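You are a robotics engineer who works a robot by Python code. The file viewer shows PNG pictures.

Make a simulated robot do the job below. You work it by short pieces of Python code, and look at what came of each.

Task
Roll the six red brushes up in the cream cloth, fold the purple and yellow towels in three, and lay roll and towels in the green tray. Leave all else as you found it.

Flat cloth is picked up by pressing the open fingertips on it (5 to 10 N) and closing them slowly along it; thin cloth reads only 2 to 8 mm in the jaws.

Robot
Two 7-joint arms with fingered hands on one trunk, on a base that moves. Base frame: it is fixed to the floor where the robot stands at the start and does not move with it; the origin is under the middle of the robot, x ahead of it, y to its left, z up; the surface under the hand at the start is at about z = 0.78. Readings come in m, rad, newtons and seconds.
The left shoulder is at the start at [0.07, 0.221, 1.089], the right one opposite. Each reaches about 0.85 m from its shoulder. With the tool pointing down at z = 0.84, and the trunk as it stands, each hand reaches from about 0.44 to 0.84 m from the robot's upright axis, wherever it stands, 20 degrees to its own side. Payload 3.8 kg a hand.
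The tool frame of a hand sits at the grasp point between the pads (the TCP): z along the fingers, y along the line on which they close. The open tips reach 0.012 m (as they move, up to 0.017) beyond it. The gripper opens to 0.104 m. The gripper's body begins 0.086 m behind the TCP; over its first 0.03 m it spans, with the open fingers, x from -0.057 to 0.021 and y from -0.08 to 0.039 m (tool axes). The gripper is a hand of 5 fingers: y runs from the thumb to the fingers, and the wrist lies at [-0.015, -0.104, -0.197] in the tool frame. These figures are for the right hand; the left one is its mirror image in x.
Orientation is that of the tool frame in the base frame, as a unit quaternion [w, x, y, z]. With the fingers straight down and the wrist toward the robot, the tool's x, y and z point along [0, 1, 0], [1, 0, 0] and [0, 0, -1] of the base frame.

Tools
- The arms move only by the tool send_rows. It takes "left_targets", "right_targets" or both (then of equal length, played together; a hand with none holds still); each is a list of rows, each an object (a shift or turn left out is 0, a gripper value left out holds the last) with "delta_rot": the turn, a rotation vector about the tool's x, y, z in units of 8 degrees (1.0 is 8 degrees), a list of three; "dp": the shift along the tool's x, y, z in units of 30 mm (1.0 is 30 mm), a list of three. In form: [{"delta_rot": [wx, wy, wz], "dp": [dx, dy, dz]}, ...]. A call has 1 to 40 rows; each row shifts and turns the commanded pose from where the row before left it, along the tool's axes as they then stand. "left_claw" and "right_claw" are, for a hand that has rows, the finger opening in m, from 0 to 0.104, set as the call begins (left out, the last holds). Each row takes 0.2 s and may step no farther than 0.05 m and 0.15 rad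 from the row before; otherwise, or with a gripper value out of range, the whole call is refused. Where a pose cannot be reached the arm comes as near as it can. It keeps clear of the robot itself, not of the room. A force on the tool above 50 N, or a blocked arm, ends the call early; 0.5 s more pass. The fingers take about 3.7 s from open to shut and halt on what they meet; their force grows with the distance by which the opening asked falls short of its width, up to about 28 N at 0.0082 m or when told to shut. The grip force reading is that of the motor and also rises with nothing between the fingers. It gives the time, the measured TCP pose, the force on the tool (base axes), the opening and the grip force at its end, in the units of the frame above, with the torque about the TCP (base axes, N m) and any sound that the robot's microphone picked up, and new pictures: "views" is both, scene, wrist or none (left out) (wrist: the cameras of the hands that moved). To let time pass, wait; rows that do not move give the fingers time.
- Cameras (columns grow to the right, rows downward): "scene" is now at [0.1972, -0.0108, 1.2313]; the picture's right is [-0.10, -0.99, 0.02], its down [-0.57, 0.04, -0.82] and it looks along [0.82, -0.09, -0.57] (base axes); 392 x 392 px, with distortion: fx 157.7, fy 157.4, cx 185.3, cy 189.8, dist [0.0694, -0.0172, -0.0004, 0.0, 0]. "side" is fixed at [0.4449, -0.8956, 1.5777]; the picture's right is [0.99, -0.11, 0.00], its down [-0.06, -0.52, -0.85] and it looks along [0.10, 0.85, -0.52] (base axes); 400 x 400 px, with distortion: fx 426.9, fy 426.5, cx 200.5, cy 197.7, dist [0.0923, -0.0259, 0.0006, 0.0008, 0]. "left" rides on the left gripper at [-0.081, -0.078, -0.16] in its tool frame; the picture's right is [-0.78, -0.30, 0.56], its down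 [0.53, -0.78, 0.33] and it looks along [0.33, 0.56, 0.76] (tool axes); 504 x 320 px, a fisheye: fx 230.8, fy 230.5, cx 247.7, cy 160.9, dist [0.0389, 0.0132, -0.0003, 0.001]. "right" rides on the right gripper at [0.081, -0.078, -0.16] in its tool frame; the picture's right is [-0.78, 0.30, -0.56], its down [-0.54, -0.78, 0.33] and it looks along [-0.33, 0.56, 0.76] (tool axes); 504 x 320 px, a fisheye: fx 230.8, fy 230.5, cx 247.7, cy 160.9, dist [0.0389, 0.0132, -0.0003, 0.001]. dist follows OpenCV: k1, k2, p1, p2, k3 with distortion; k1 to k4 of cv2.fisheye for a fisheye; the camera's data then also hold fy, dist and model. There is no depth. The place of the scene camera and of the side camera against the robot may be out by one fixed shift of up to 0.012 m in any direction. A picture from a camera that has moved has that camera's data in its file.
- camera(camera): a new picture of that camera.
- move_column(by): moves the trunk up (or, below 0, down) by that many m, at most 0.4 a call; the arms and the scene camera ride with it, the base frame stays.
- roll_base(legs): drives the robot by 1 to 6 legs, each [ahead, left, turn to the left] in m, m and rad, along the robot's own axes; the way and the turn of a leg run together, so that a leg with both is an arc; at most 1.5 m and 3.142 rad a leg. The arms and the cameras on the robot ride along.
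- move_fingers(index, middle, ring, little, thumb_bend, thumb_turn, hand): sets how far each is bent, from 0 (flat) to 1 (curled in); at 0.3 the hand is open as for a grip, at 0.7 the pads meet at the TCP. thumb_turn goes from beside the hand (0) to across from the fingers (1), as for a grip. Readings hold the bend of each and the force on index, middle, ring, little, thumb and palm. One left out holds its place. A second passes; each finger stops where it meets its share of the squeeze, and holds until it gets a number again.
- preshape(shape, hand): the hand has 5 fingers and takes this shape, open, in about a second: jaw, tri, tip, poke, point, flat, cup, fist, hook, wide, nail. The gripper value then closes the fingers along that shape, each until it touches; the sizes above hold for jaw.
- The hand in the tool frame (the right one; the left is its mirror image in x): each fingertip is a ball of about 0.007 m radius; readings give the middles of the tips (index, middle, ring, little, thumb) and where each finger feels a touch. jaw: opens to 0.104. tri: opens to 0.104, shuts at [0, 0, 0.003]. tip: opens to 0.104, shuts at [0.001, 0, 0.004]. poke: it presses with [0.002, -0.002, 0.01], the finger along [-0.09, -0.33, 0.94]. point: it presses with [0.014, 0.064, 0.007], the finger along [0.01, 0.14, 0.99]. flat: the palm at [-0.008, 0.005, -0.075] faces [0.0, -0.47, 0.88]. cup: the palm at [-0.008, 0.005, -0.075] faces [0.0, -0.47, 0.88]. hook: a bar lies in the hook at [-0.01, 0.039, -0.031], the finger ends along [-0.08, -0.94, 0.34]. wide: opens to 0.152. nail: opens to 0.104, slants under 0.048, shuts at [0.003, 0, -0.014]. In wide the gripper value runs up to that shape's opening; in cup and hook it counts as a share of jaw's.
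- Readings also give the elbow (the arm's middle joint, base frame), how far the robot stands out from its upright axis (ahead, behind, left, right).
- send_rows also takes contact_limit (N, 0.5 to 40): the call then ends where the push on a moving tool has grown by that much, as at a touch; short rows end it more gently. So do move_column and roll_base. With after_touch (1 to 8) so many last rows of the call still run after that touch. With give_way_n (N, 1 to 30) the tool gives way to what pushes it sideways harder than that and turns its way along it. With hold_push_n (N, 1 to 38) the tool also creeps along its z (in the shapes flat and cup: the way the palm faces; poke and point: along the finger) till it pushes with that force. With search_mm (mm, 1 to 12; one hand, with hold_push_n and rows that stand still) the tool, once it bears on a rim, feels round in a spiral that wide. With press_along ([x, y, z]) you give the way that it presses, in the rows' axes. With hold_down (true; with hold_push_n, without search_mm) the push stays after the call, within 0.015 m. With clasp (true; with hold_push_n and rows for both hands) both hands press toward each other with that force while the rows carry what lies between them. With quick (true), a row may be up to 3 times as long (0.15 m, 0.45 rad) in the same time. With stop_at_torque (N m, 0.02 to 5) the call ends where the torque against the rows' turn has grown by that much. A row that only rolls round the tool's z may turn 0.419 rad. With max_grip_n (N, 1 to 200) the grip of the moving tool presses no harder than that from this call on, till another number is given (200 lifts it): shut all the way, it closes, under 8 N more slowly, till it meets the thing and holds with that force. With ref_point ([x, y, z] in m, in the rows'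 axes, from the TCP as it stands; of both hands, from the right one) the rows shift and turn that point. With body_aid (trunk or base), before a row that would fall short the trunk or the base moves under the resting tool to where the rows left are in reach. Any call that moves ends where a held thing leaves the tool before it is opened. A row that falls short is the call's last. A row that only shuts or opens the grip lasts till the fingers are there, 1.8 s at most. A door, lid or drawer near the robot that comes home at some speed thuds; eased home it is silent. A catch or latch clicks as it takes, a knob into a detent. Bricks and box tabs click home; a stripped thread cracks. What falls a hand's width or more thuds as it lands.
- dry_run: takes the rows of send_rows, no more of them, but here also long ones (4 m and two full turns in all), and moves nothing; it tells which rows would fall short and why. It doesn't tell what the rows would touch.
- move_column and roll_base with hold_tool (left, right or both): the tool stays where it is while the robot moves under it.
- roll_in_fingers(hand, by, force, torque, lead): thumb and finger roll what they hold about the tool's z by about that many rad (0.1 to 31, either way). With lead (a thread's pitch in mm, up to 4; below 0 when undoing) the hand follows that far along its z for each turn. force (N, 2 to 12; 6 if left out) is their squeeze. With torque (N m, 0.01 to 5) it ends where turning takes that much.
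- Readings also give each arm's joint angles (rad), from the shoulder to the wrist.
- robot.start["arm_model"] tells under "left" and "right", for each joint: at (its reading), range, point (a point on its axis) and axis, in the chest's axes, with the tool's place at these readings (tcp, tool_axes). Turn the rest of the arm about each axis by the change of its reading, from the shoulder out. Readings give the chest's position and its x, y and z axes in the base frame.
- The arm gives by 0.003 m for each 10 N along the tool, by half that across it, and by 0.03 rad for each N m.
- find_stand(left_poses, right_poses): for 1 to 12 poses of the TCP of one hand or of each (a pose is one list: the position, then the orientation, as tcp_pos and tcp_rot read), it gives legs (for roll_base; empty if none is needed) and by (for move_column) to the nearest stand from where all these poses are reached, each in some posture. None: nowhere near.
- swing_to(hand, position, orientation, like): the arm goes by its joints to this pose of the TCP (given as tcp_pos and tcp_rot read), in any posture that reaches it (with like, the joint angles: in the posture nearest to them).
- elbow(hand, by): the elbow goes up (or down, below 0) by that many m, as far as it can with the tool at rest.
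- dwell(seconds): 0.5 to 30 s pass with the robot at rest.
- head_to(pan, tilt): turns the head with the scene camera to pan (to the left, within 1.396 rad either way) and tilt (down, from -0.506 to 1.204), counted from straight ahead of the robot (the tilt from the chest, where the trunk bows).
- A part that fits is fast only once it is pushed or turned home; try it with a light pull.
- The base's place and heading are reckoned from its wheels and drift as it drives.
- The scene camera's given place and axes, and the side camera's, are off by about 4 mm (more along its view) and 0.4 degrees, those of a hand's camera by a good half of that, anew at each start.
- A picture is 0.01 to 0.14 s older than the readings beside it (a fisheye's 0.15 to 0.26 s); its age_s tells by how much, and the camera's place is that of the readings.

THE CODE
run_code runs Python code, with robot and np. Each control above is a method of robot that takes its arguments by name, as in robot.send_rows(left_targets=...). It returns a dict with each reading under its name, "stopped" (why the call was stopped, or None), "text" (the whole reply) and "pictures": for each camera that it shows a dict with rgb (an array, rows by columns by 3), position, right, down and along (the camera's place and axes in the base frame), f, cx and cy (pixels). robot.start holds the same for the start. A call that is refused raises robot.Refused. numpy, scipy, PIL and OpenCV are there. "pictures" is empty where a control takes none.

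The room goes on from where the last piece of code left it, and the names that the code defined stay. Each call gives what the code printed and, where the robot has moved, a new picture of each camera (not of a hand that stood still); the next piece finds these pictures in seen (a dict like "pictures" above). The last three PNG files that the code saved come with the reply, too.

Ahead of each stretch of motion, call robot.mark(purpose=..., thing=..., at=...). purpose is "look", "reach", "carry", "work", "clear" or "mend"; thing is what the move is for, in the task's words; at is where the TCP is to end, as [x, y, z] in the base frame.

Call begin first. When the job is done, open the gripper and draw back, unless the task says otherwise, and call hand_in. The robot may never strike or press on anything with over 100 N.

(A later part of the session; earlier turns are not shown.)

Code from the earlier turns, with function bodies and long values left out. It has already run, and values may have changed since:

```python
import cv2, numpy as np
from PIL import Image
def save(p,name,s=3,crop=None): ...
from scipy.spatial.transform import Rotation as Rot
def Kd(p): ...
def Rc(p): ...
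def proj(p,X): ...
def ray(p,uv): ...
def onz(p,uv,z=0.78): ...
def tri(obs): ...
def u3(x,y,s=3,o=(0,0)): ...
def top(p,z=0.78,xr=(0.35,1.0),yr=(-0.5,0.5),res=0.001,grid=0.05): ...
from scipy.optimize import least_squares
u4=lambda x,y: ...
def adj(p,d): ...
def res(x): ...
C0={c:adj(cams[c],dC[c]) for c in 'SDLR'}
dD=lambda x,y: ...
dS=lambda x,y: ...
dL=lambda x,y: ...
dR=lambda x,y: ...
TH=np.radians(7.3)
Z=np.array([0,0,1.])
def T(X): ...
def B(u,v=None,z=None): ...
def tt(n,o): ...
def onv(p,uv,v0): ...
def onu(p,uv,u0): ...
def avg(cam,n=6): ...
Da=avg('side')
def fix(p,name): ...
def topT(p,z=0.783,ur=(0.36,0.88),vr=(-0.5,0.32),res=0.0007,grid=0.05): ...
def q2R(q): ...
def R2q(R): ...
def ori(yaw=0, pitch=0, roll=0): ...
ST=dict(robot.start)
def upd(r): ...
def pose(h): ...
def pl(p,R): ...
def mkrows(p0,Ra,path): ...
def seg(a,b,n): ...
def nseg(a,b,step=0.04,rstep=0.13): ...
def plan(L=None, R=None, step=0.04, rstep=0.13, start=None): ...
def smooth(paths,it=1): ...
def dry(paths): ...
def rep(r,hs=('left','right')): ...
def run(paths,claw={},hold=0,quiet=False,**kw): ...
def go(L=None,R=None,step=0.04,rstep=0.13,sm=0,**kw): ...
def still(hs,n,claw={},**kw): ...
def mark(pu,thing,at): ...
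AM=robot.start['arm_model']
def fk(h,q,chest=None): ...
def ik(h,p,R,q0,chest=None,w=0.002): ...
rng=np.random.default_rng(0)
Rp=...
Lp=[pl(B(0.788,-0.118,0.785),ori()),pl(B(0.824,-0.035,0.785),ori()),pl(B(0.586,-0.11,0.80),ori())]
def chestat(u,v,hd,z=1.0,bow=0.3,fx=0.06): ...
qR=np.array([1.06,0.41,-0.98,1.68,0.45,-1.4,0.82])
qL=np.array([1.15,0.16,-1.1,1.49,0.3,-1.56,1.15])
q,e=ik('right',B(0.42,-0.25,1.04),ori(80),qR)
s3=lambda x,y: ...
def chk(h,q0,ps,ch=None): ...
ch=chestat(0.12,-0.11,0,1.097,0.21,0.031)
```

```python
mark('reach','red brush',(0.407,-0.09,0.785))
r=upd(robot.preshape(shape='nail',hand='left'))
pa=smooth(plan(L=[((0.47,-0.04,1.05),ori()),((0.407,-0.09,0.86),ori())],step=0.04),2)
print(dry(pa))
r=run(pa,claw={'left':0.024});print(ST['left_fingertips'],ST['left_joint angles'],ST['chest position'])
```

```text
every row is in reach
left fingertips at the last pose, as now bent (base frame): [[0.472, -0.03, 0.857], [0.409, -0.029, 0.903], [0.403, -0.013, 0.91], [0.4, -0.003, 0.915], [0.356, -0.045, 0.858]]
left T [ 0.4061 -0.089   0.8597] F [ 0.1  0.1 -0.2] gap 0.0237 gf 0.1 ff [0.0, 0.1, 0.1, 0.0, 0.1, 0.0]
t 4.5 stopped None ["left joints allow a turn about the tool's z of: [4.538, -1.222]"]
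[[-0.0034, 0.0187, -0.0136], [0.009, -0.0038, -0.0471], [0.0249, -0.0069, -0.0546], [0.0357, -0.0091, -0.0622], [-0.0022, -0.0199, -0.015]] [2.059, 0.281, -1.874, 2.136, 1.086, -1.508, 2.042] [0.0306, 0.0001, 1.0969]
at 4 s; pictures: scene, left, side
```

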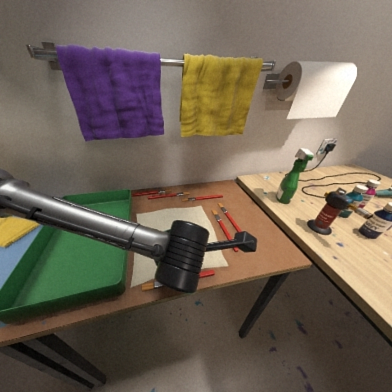

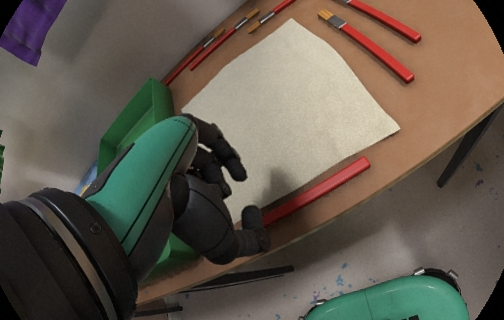

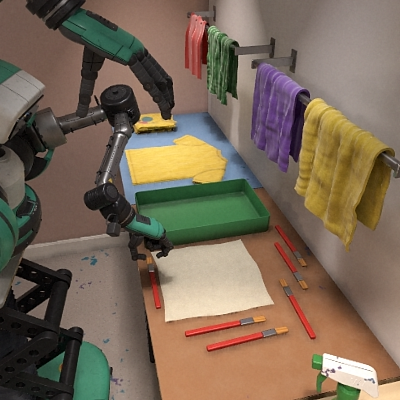

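```python
L1=seen['left']
def overlay(p,pts,s=3,crop=None,name='a.png'):
    im=p['rgb'];o=(0,0)
    if crop: im=im[crop[1]:crop[3],crop[0]:crop[2]];o=crop[:2]
    im=cv2.resize(im,None,fx=s,fy=s,interpolation=cv2.INTER_CUBIC)
    for X in pts:
        u=(proj(p,X)[0]-o+.5)*s-.5
        if abs(u).max()<1e4: cv2.circle(im,(int(u[0]),int(u[1])),4,(0,255,255),1)
    Image.fromarray(im).save(name)
def tips(h):
    p,R=pose(h);return p+R.apply(np.array(ST[h+'_fingertips']))
overlay(L1,list(tips('left'))+[B(0.407,-0.193,0.79),B(0.4154,-0.2385,0.787),B(0.6872,-0.2444,0.787)],4,(150,0,450,300))
Image.fromarray(topT(L1,0.786,(0.36,0.72),(-0.4,0.05),0.0004)).save('b.png')
overlay(fix(seen['side'],'side'),tips('left'),8,(100,200,220,330),'c.png')
```

```text
at 4 s; pictures: a.png, b.png, c.png
```

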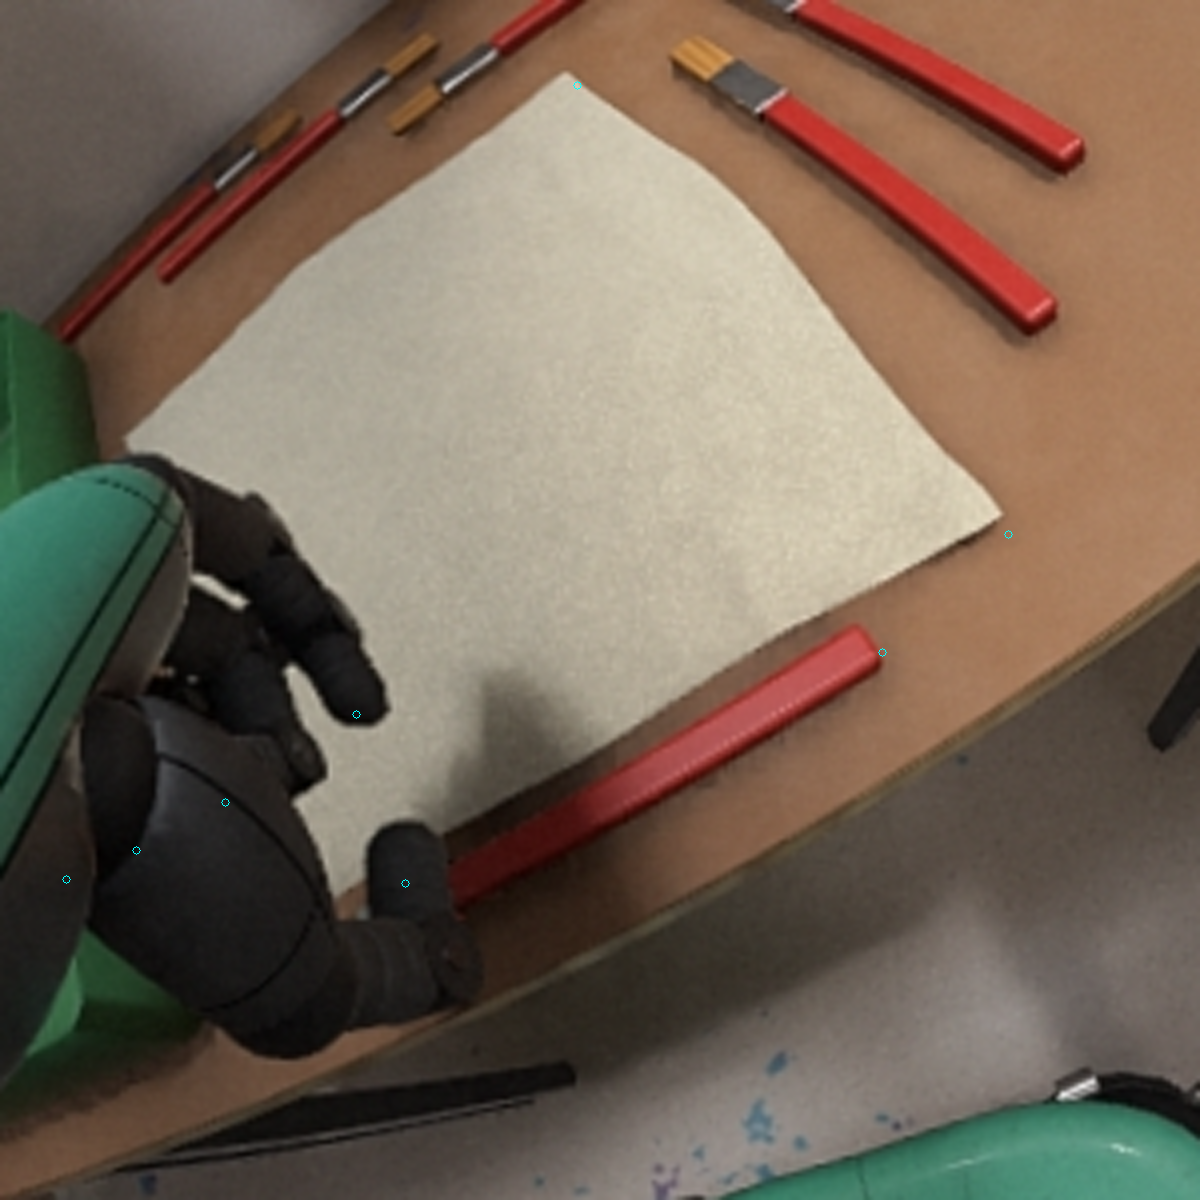

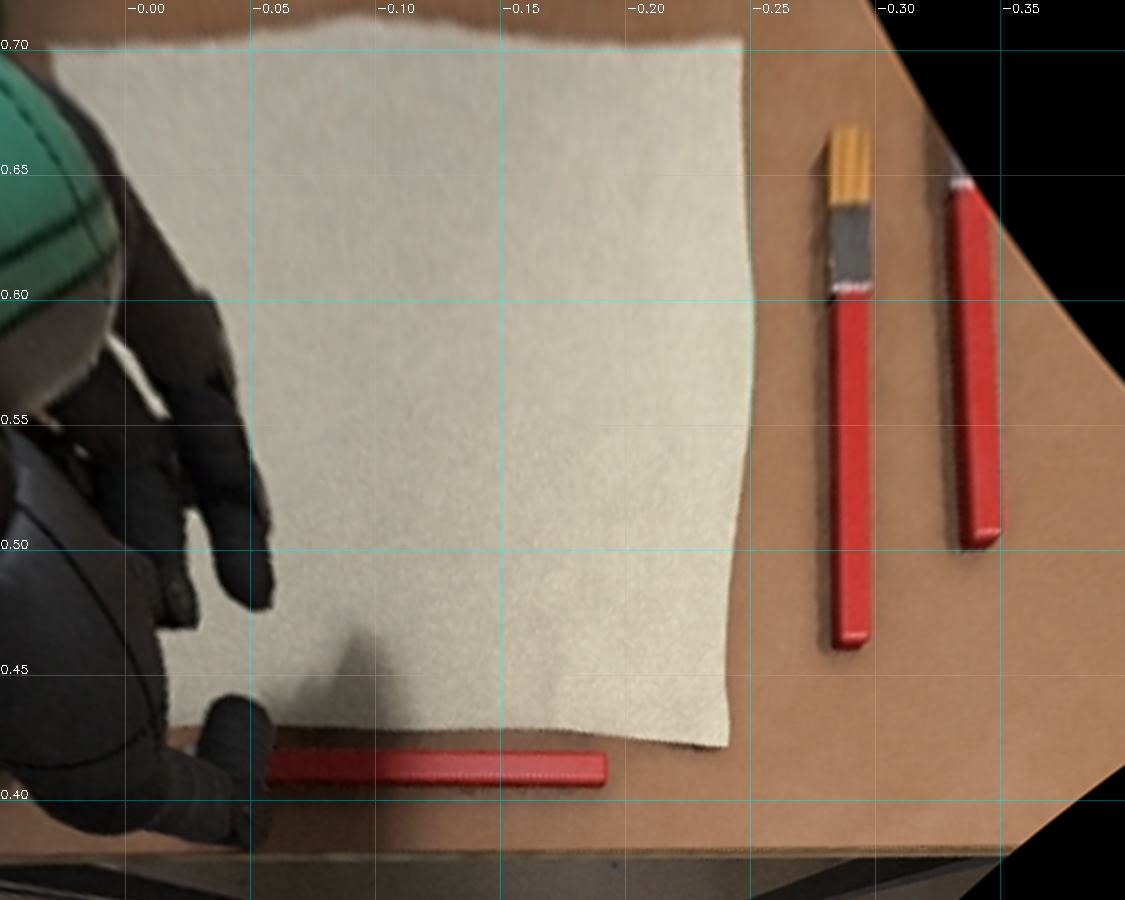

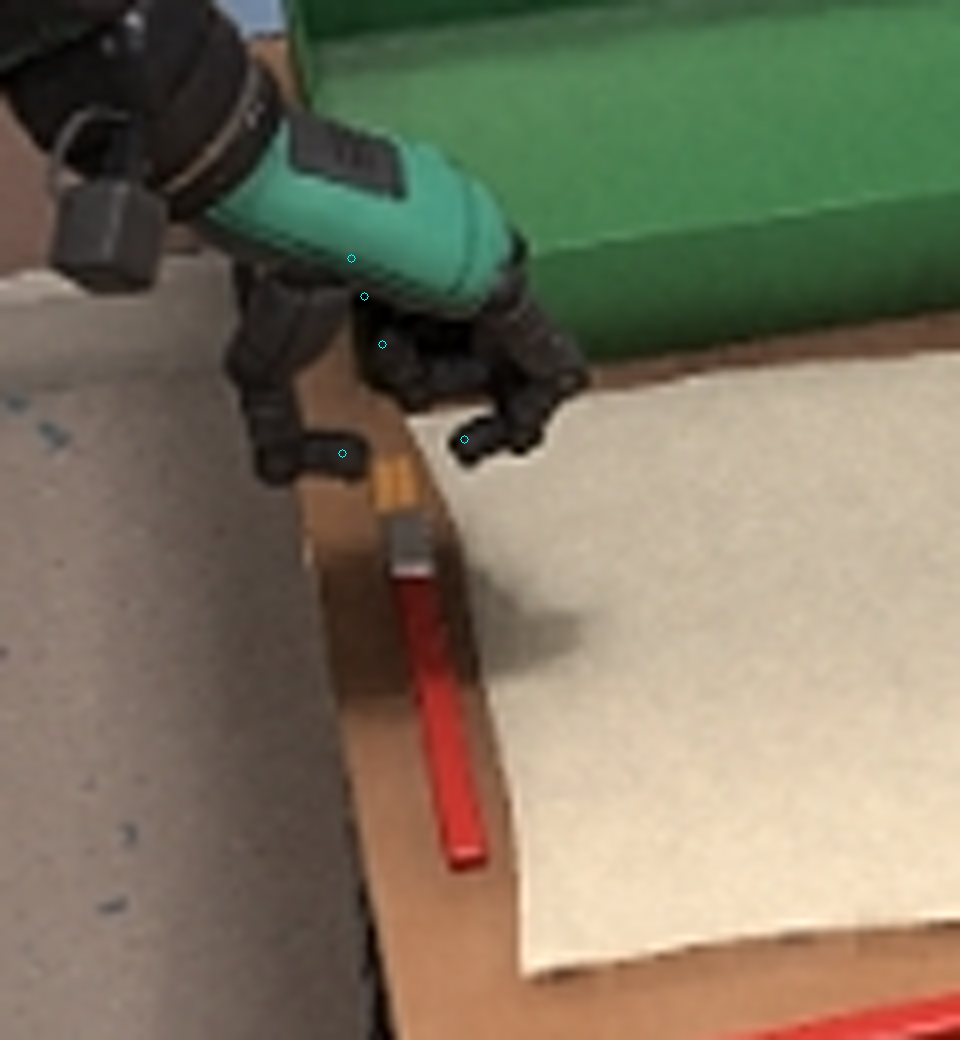

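```python
r=go(L=[((0.4085,-0.092,0.80),ori())],step=0.02)
r=go(L=[((0.4085,-0.092,0.768),ori())],step=0.004,contact_limit=2.5,views='both')
print(r['text'])
overlay(r['pictures']['left'],list(tips('left')),4,(150,80,400,320))
overlay(fix(r['pictures']['side'],'side'),tips('left'),8,(100,220,220,330),'c.png')
```

```text
left T [ 0.4093 -0.093   0.8003] F [ 0.   0.1 -0.1] gap 0.0237 gf 0.0 ff [0.0, 0.1, 0.1, 0.1, 0.1, 0.0]
t 5.6 stopped None ["left joints allow a turn about the tool's z of: [1.222, -1.222]"]
left T [ 0.4083 -0.0925  0.7779] F [-0.  -0.1  1.1] gap 0.0242 gf 0.1 ff [0.1, 0.0, 0.1, 0.0, 0.1, 0.0]
t 7.8 stopped stopped in row 8 (left hand): the force on the tool changed by as much as was asked; the commanded pose now lies on the row's line, as far along as the tool got ["left joints allow a turn about the tool's z of: [1.396, -1.222]", "stopped in row 8 (left hand): the force on the tool changed by as much as was asked; the commanded pose now lies on the row's line, as far along as the tool got"]
t: 7.8
left_tcp_pos: [0.4167, -0.0399, 0.7779]
left_tcp_rot: [0.003, 0.661, 0.75, 0.002]
left_force: [0.0, -0.1, 1.1]
left_torque: [0.01, -0.02, -0.01]
left_finger_gap: 0.0242
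left_grasp_force: 0.1
left_shape: nail
left_bend: [0.71, 0.93, 0.95, 0.96, 0.5, 1.0]
left_finger forces: [0.1, 0.0, 0.1, 0.0, 0.1, 0.0]
left_fingertips: [[-0.0018, 0.0188, -0.0148], [0.009, -0.0038, -0.0471], [0.0249, -0.0069, -0.0546], [0.0357, -0.0091, -0.0622], [-0.0022, -0.0199, -0.015]]
left_joint angles: [1.915, 0.209, -2.025, 2.059, 0.885, -1.445, 2.14]
left_elbow: [0.36, 0.2561, 1.1149]
right_tcp_pos: [0.4001, -0.2932, 1.3545]
right_tcp_rot: [0.004, 0.707, 0.708, -0.002]
right_force: [0.0, 0.1, 0.0]
right_torque: [-0.02, -0.01, 0.0]
right_finger_gap: 0.1037
right_grasp_force: 0.1
right_shape: jaw
right_bend: [0.3, 0.3, 0.3, 0.3, 0.3, 0.97]
right_finger forces: [0.0, 0.0, 0.0, 0.0, 0.0, 0.0]
right_fingertips: [[0.0058, 0.058, 0.0032], [-0.0112, 0.0592, 0.0046], [-0.0285, 0.0588, -0.0001], [-0.0434, 0.0576, -0.0192], [-0.001, -0.06, 0.0013]]
right_joint angles: [0.279, 2.429, 0.724, 1.347, -0.894, 1.667, -2.796]
right_elbow: [0.076, -0.3969, 1.324]
left joints allow a turn about the tool's z of: [1.396, -1.222]
trunk travel left (down, up): [-0.173, 0.283]
robot x, y, heading: [0.002, -0.0024, 0.004]
stands out: [0.48, 0.32, 0.33, 0.48]
chest position: [0.0304, -0.0001, 1.0975]
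chest axes: [[0.978, 0.0, -0.2085], [0.0, 1.0, 0.0001], [0.2085, -0.0001, 0.978]]
head pan, tilt: [-0.103, 0.394]
stopped in row 8 (left hand): the force on the tool changed by as much as was asked; the commanded pose now lies on the row's line, as far along as the tool got
Traceback (most recent call last):
  File "code14", line 6, in <module>
    overlay(fix(r['pictures']['side'],'side'),tips('left'),8,(100,220,220,330),'c.png')
                ~~~~~~~~~~~~~^^^^^^^^
KeyError: 'side'
at 8 s; pictures: scene, left, side, a.png
```

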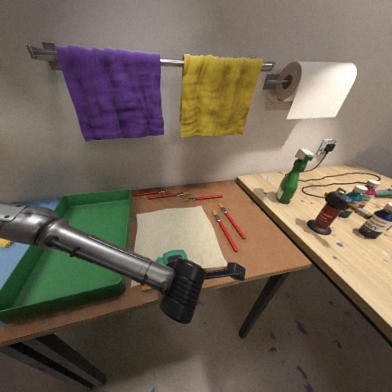

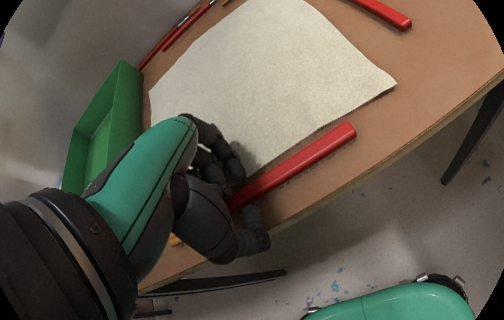

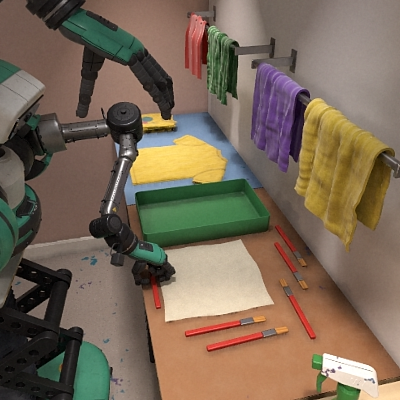

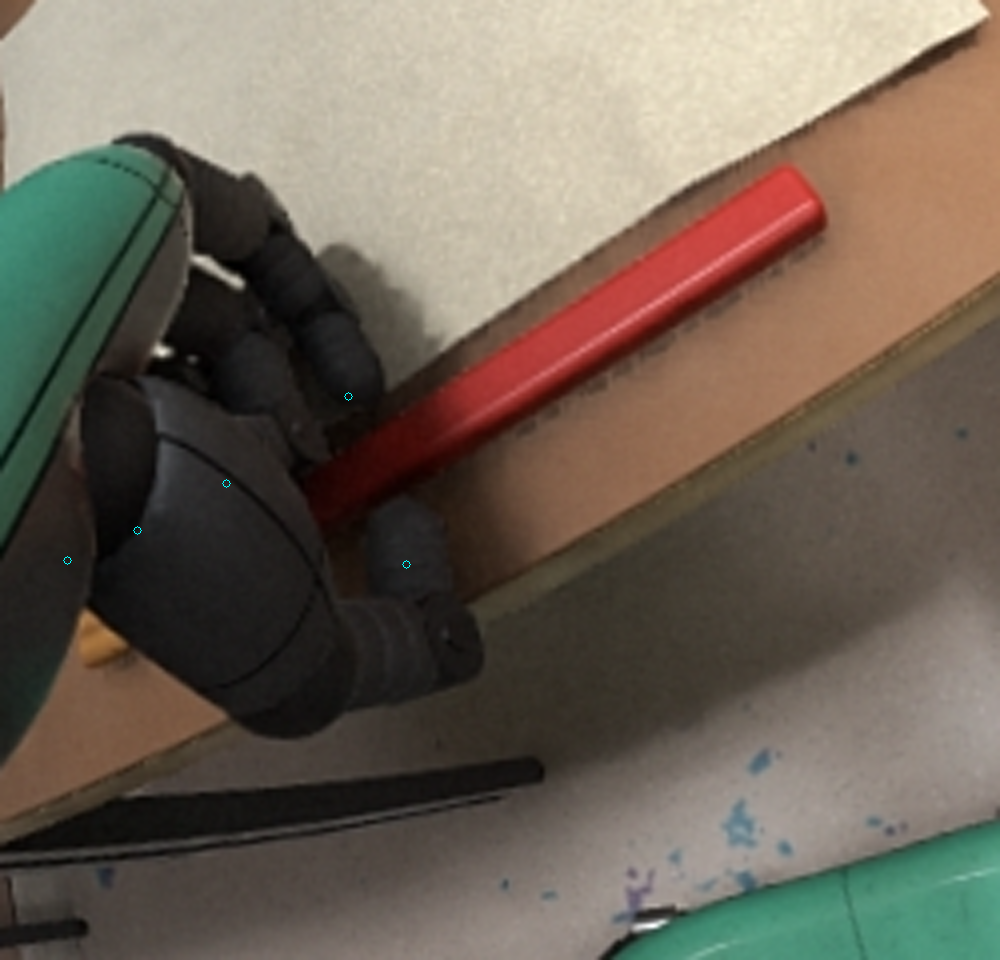

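```python
r=still(['left'],4,claw={'left':0.0},max_grip_n=6,hold_push_n=2.5)
p=T(ST['left_tcp_pos']);print(ST['left_fingertips'])
mark('carry','red brush',(0.60,-0.105,0.785))
r=go(L=[((p[0],p[1],0.81),ori())],step=0.008)
print(ST['left_fingertips'])
```

```text
left T [ 0.4083 -0.0923  0.778 ] F [-0.   0.5  2.1] gap 0.0087 gf 6.4 ff [5.9, 0.1, 0.0, 0.1, 6.0, 0.0]
t 10.3 stopped None ["left joints allow a turn about the tool's z of: [1.396, -1.222]"]
[[-0.0039, 0.01, -0.0138], [0.0094, -0.0022, -0.0591], [0.0247, -0.0048, -0.0644], [0.0367, -0.0064, -0.0696], [-0.0035, -0.0125, -0.0154]]
left T [ 0.4086 -0.0919  0.8092] F [-0.1  0.2 -0.5] gap 0.0085 gf 6.3 ff [5.5, 0.0, 0.1, 0.0, 5.6, 0.0]
t 11.7 stopped None ["left joints allow a turn about the tool's z of: [1.222, -1.222]"]
[[-0.0035, 0.0103, -0.0134], [0.0094, -0.0022, -0.0599], [0.0247, -0.0048, -0.0644], [0.0367, -0.0064, -0.0696], [-0.0035, -0.0125, -0.0154]]
at 12 s; pictures: scene, left, side
```

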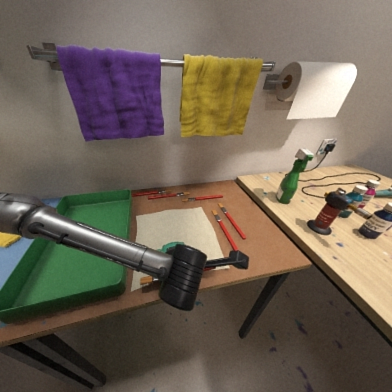

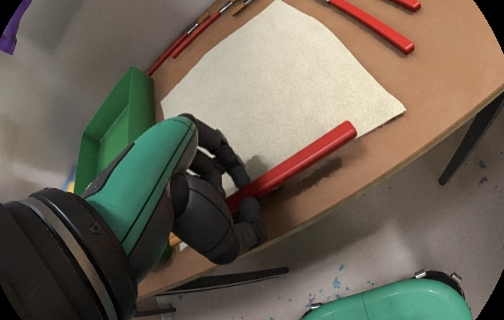

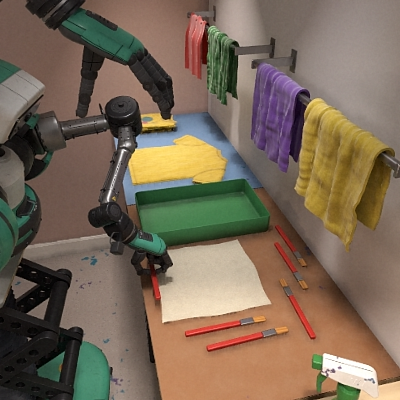

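```python
L2=seen['left'];D2=fix(seen['side'],'side')
a=topT(fix(Da,'side'),0.787,(0.36,0.76),(-0.3,0.1),0.0006);b=topT(D2,0.787,(0.36,0.76),(-0.3,0.1),0.0006)
Image.fromarray(np.hstack([a,b])).save('a.png')
overlay(L2,list(tips('left')),4,(150,60,430,300),'b.png')
overlay(D2,tips('left'),8,(100,220,290,340),'c.png')
```

```text
at 12 s; pictures: a.png, b.png, c.png
```

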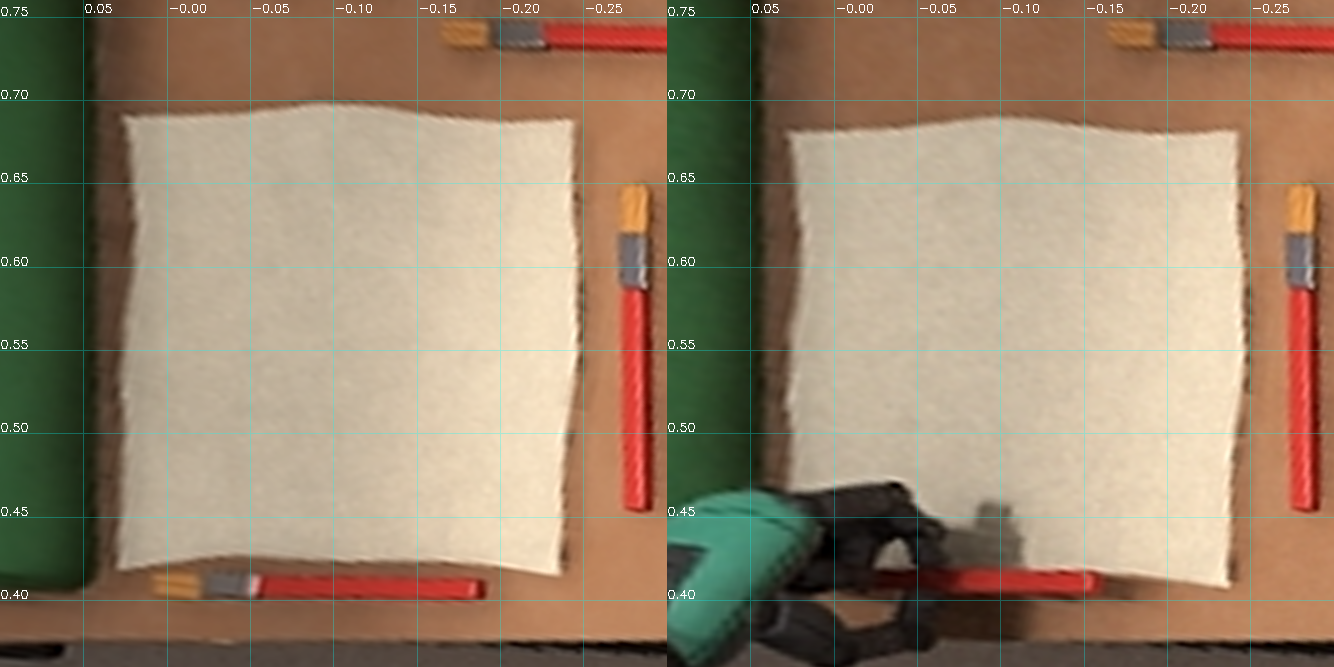

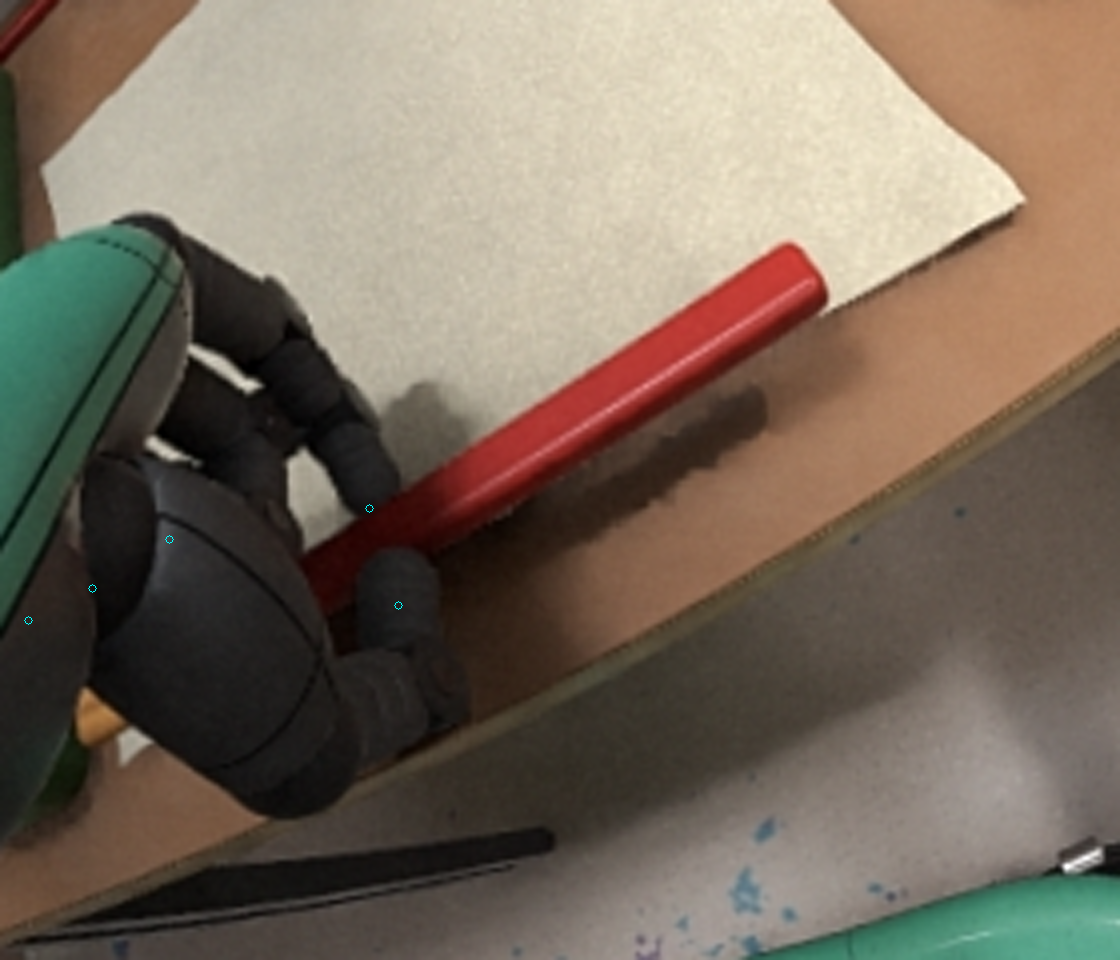

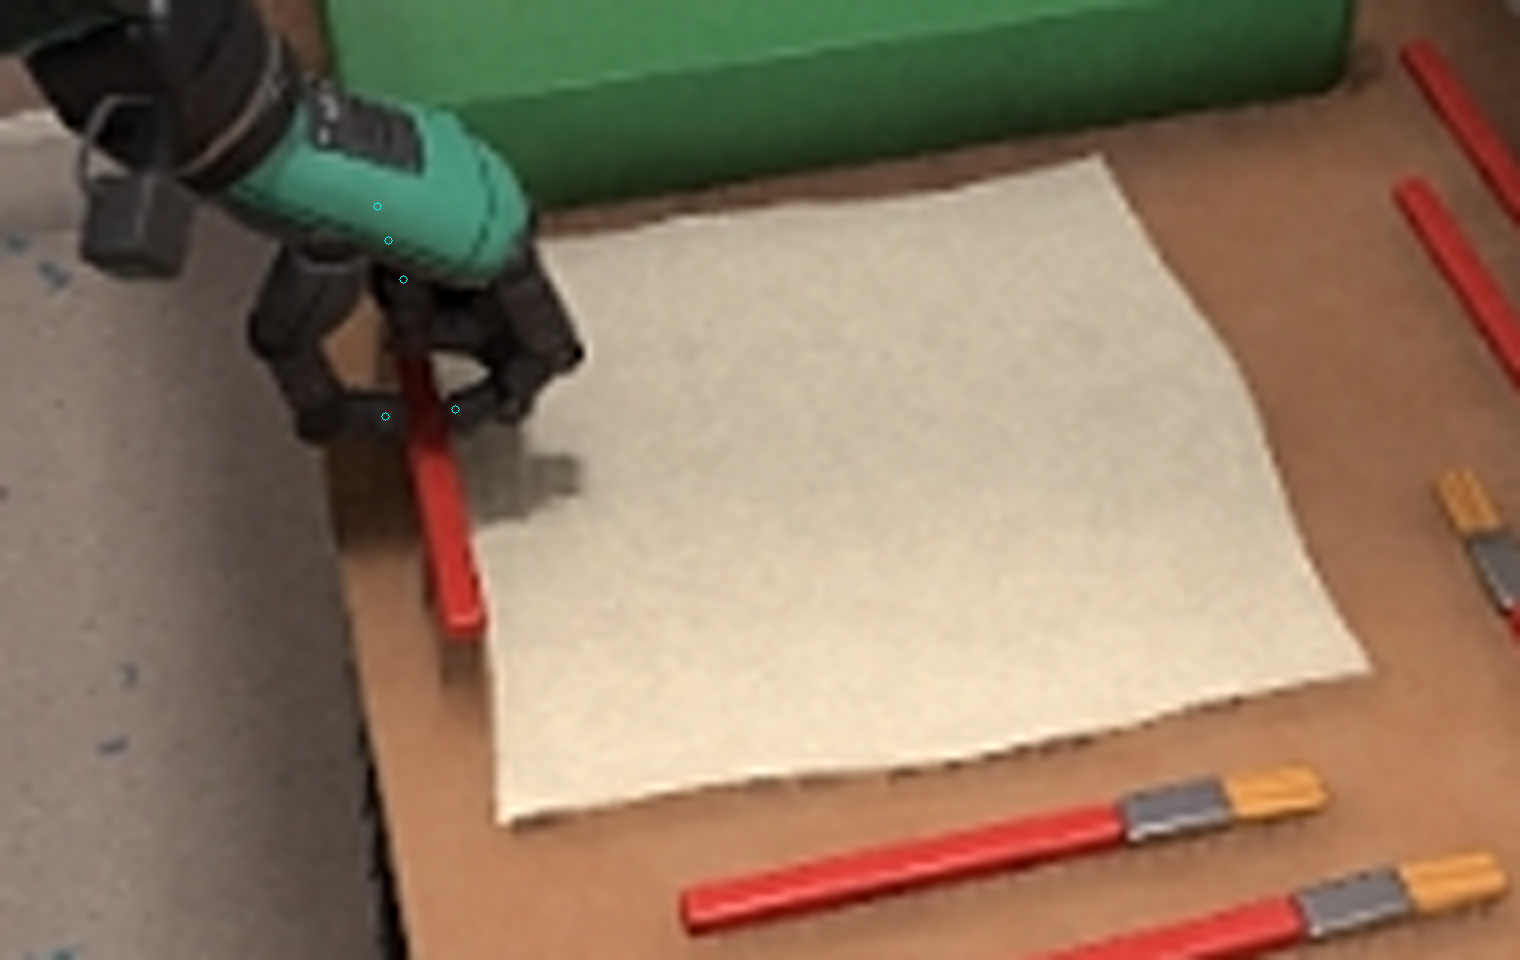

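```python
mark('carry','red brush',(0.587,-0.106,0.781))
r=go(L=[((0.45,-0.095,0.825),ori()),((0.56,-0.105,0.825),ori()),((0.587,-0.106,0.80),ori(),0.02),((0.587,-0.106,0.7805),ori(),0.008)],step=0.03,sm=1)
mark('clear','red brush',(0.52,0.06,0.93))
r=still(['left'],1,claw={'left':0.024})
r=go(L=[((0.587,-0.106,0.83),ori(),0.02),((0.53,0.07,0.93),ori())],sm=2)
```

```text
left T [ 0.5866 -0.1057  0.7809] F [-0.1  0.5  0. ] gap 0.0085 gf 6.1 ff [5.5, 0.1, 0.1, 0.1, 5.5, 0.0]
t 14.3 stopped None ["left joints allow a turn about the tool's z of: [0.873, -1.222]"]
left T [ 0.5864 -0.1056  0.7807] F [-0.3  0.2 -0.1] gap 0.0251 gf 0.1 ff [0.0, 0.0, 0.1, 0.0, 0.0, 0.1]
t 15.8 stopped None ["left joints allow a turn about the tool's z of: [0.873, -1.222]"]
left T [0.53   0.0702 0.9309] F [-0.5  0.4  0. ] gap 0.0251 gf 0.1 ff [0.0, 0.0, 0.0, 0.1, 0.1, 0.0]
t 18.1 stopped None ["left joints allow a turn about the tool's z of: [3.84, -2.269]"]
at 18 s; pictures: scene, left, side
```

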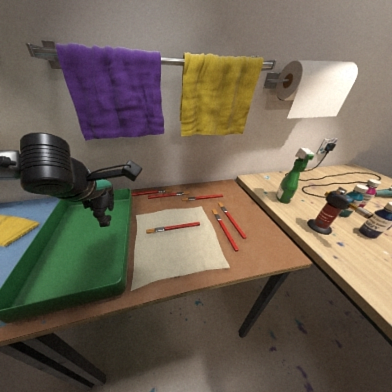

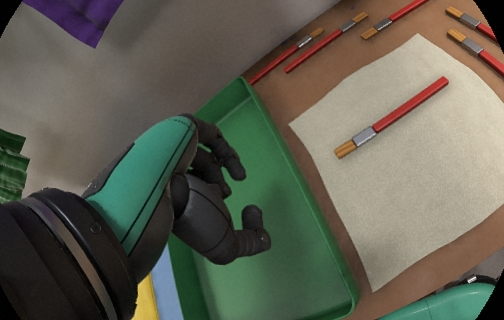

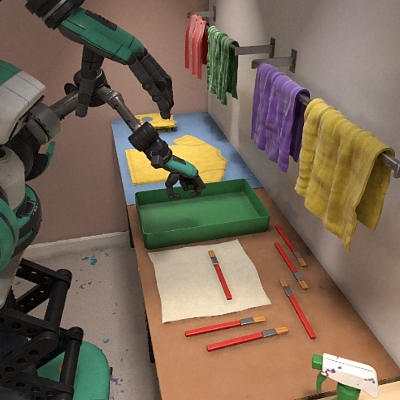

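```python
mark('reach','red brush',(0.555,-0.286,0.78))
r=upd(robot.preshape(shape='nail',hand='right'))
p=B(0.555,-0.286,0.90);R=ori(90)
q,e=ik('right',p,R,np.array([1.35,0.55,-0.8,1.17,1.6,-1.8,-1.2]));print(q,e,T(fk('right',q)[2]))
r=upd(robot.swing_to(hand='right',position=list(p),orientation=R2q(R),like=[float(x) for x in q]));rep(r);print(ST['right_joint angles'],T(ST['right_elbow']))
```

```text
[ 1.35042286  0.62225366 -0.72357625  1.14826876  1.63371748 -1.75750327
 -1.25234933] 2.5382650288967734e-06 [[ 0.0503 -0.1595  1.0875]
 [ 0.0415 -0.2279  1.0875]
 [ 0.0992 -0.2868  1.0577]
 [ 0.2551 -0.4109  1.0034]
 [ 0.3619 -0.4204  1.0229]
 [ 0.57   -0.3904  1.0972]
 [ 0.57   -0.3573  1.0533]]
left T [0.53   0.0692 0.9304] F [-0.1 -0.1 -0.1] gap 0.0251 gf 0.0 ff [0.0, 0.1, 0.0, 0.0, 0.0, 0.1]
right T [ 0.5547 -0.2859  0.8995] F [ 0.1 -0.1 -0.1] gap 0.104 gf 0.1 ff [0.0, 0.1, 0.1, 0.0, 0.0, 0.1]
t 24.2 stopped None []
[1.344, 0.625, -0.724, 1.152, 1.637, -1.752, -1.253] [ 0.2536 -0.4116  1.0041]
at 24 s; pictures: scene, right, side
```

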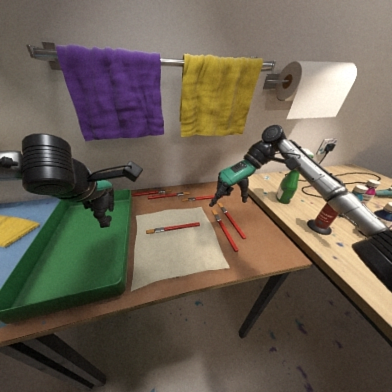

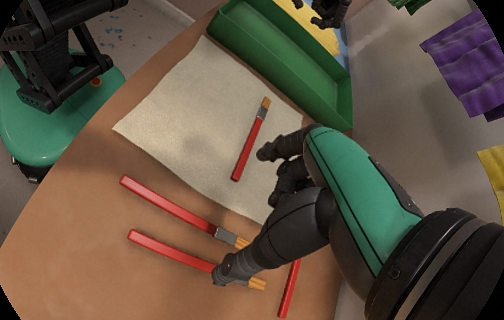

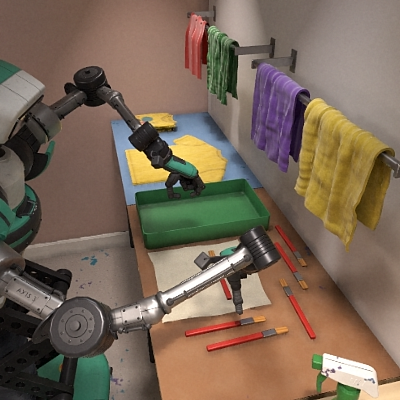

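```python
R1=seen['right']
Image.fromarray(topT(R1,0.791,(0.38,0.80),(-0.42,0.05),0.0004)).save('a.png')
L3=robot.camera(camera='left')['pictures']['left']
Image.fromarray(topT(L3,0.791,(0.38,0.87),(-0.42,0.1),0.00045)).save('b.png')
```

```text
at 24 s; pictures: a.png, b.png
```

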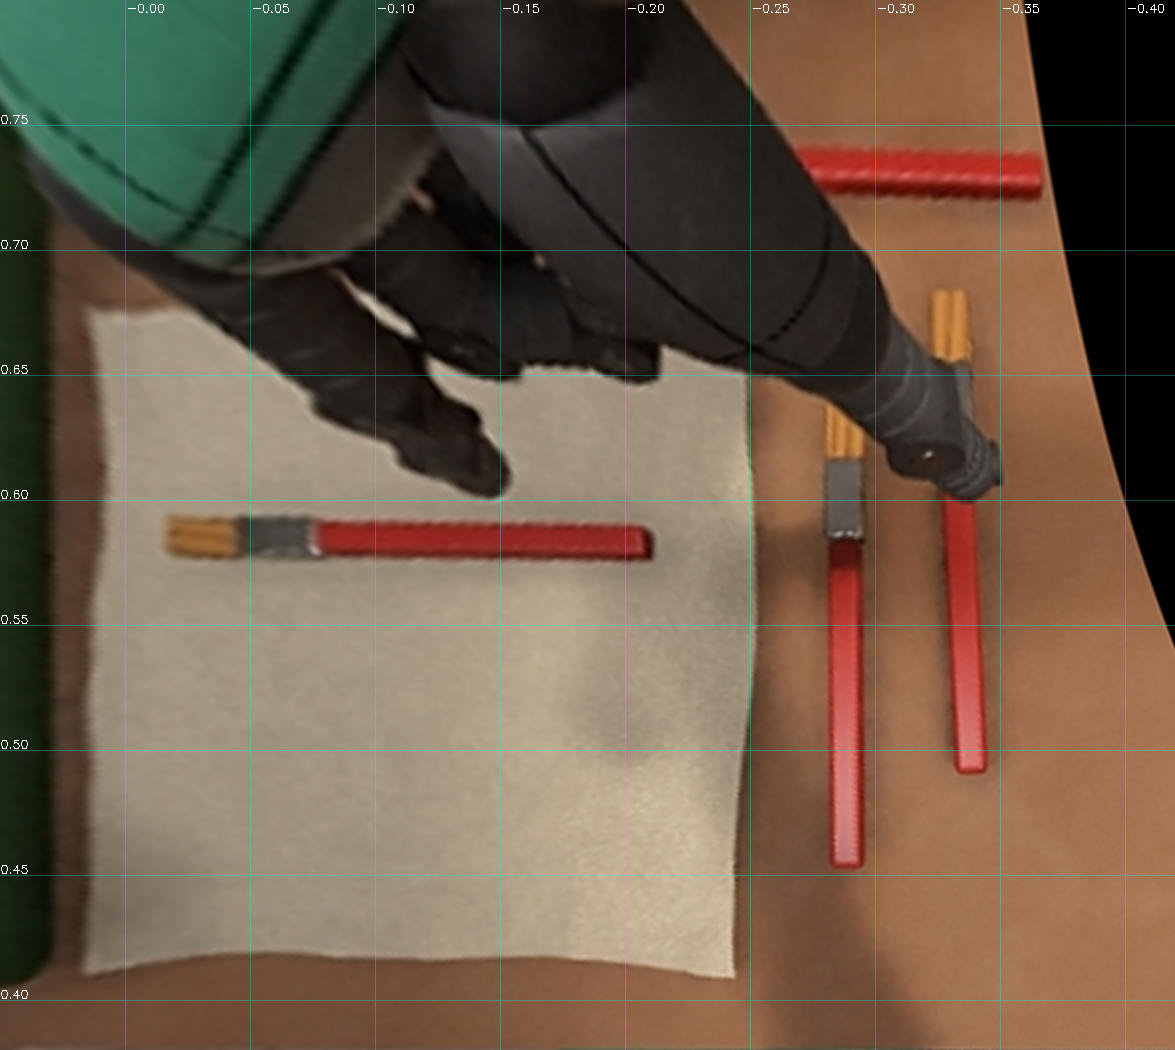

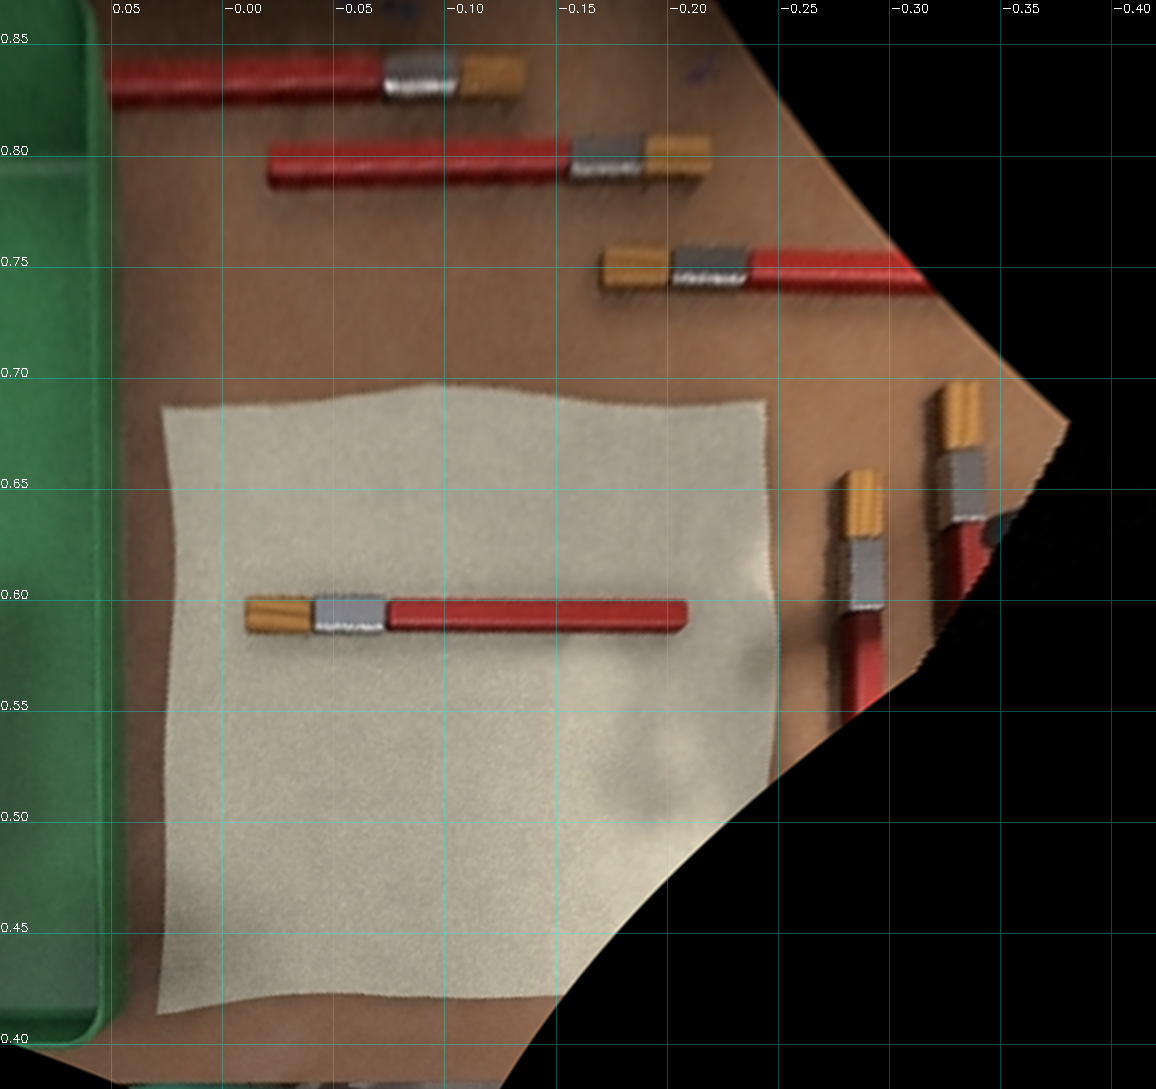

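```python
def down(h,u,v,R,ztouch=0.777,via=[],op=0.023):
    k='L' if h=='left' else 'R'
    pa=smooth(plan(**{k:via+[((u,v,0.83),R),((u,v,ztouch+0.008),R,0.015)]},step=0.035),1)
    d=dry(pa)
    if 'every row' not in d: print(d);return None
    run(pa,claw={h:op},quiet=True)
    if abs(ST[h+'_finger_gap']-op)>0.004: still([h],2,claw={h:op},quiet=True)
    return go(**{k:[((u,v,ztouch-0.007),R)]},step=0.003,contact_limit=2.5)
def grab(h,R,z=0.812):
    k='L' if h=='left' else 'R'
    still([h],3,claw={h:0.0},max_grip_n=6,hold_push_n=2.5)
    p=T(ST[h+'_tcp_pos'])
    return go(**{k:[((p[0],p[1],z),R)]},step=0.008)
mark('reach','red brush',(0.592,-0.334,0.777))
r=down('right',0.592,-0.334,ori(92.4))
print(ST['right_fingertips'])
```

```text
right T [ 0.5927 -0.3338  0.774 ] F [-0.2  0.1  2. ] gap 0.023 gf 0.0 ff [2.0, 0.1, 0.0, 0.1, 0.2, 0.0]
t 27.7 stopped stopped in row 6 (right hand): the force on the tool changed by as much as was asked; the commanded pose now lies on the row's line, as far along as the tool got ["right joints allow a turn about the tool's z of: [3.84, 0.0]", "stopped in row 6 (right hand): the force on the tool changed by as much as was asked; the commanded pose now lies on the row's line, as far along as the tool got"]
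[[0.0015, 0.0188, -0.0139], [-0.0078, -0.0038, -0.0472], [-0.0256, -0.0066, -0.0551], [-0.0356, -0.0082, -0.0624], [0.0022, -0.0186, -0.0149]]
at 28 s; pictures: scene, right, side
```

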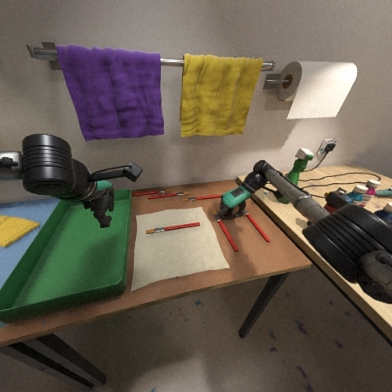

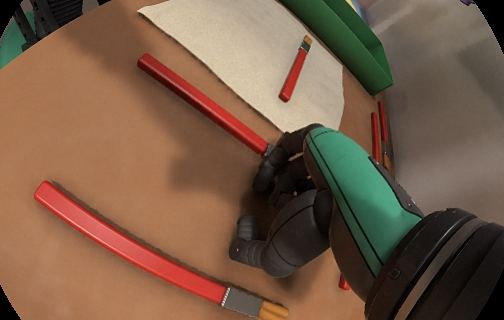

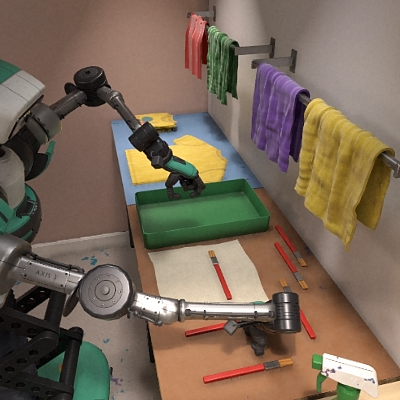

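```python
R2=seen['right']
Image.fromarray(topT(R2,0.786,(0.40,0.75),(-0.48,-0.15),0.0004)).save('a.png')
Image.fromarray(topT(fix(seen['scene'],'scene'),0.789,(0.38,0.80),(-0.5,0.05),0.0005)).save('b.png')
Image.fromarray(topT(fix(seen['side'],'side'),0.790,(0.38,0.80),(-0.5,0.05),0.0005)).save('c.png')
print(ST['right_joint angles'],ST['chest position'])
```

```text
[1.433, 0.377, -0.796, 0.408, 1.489, -1.663, -1.806] [0.0308, 0.0003, 1.0967]
at 28 s; pictures: a.png, b.png, c.png
```

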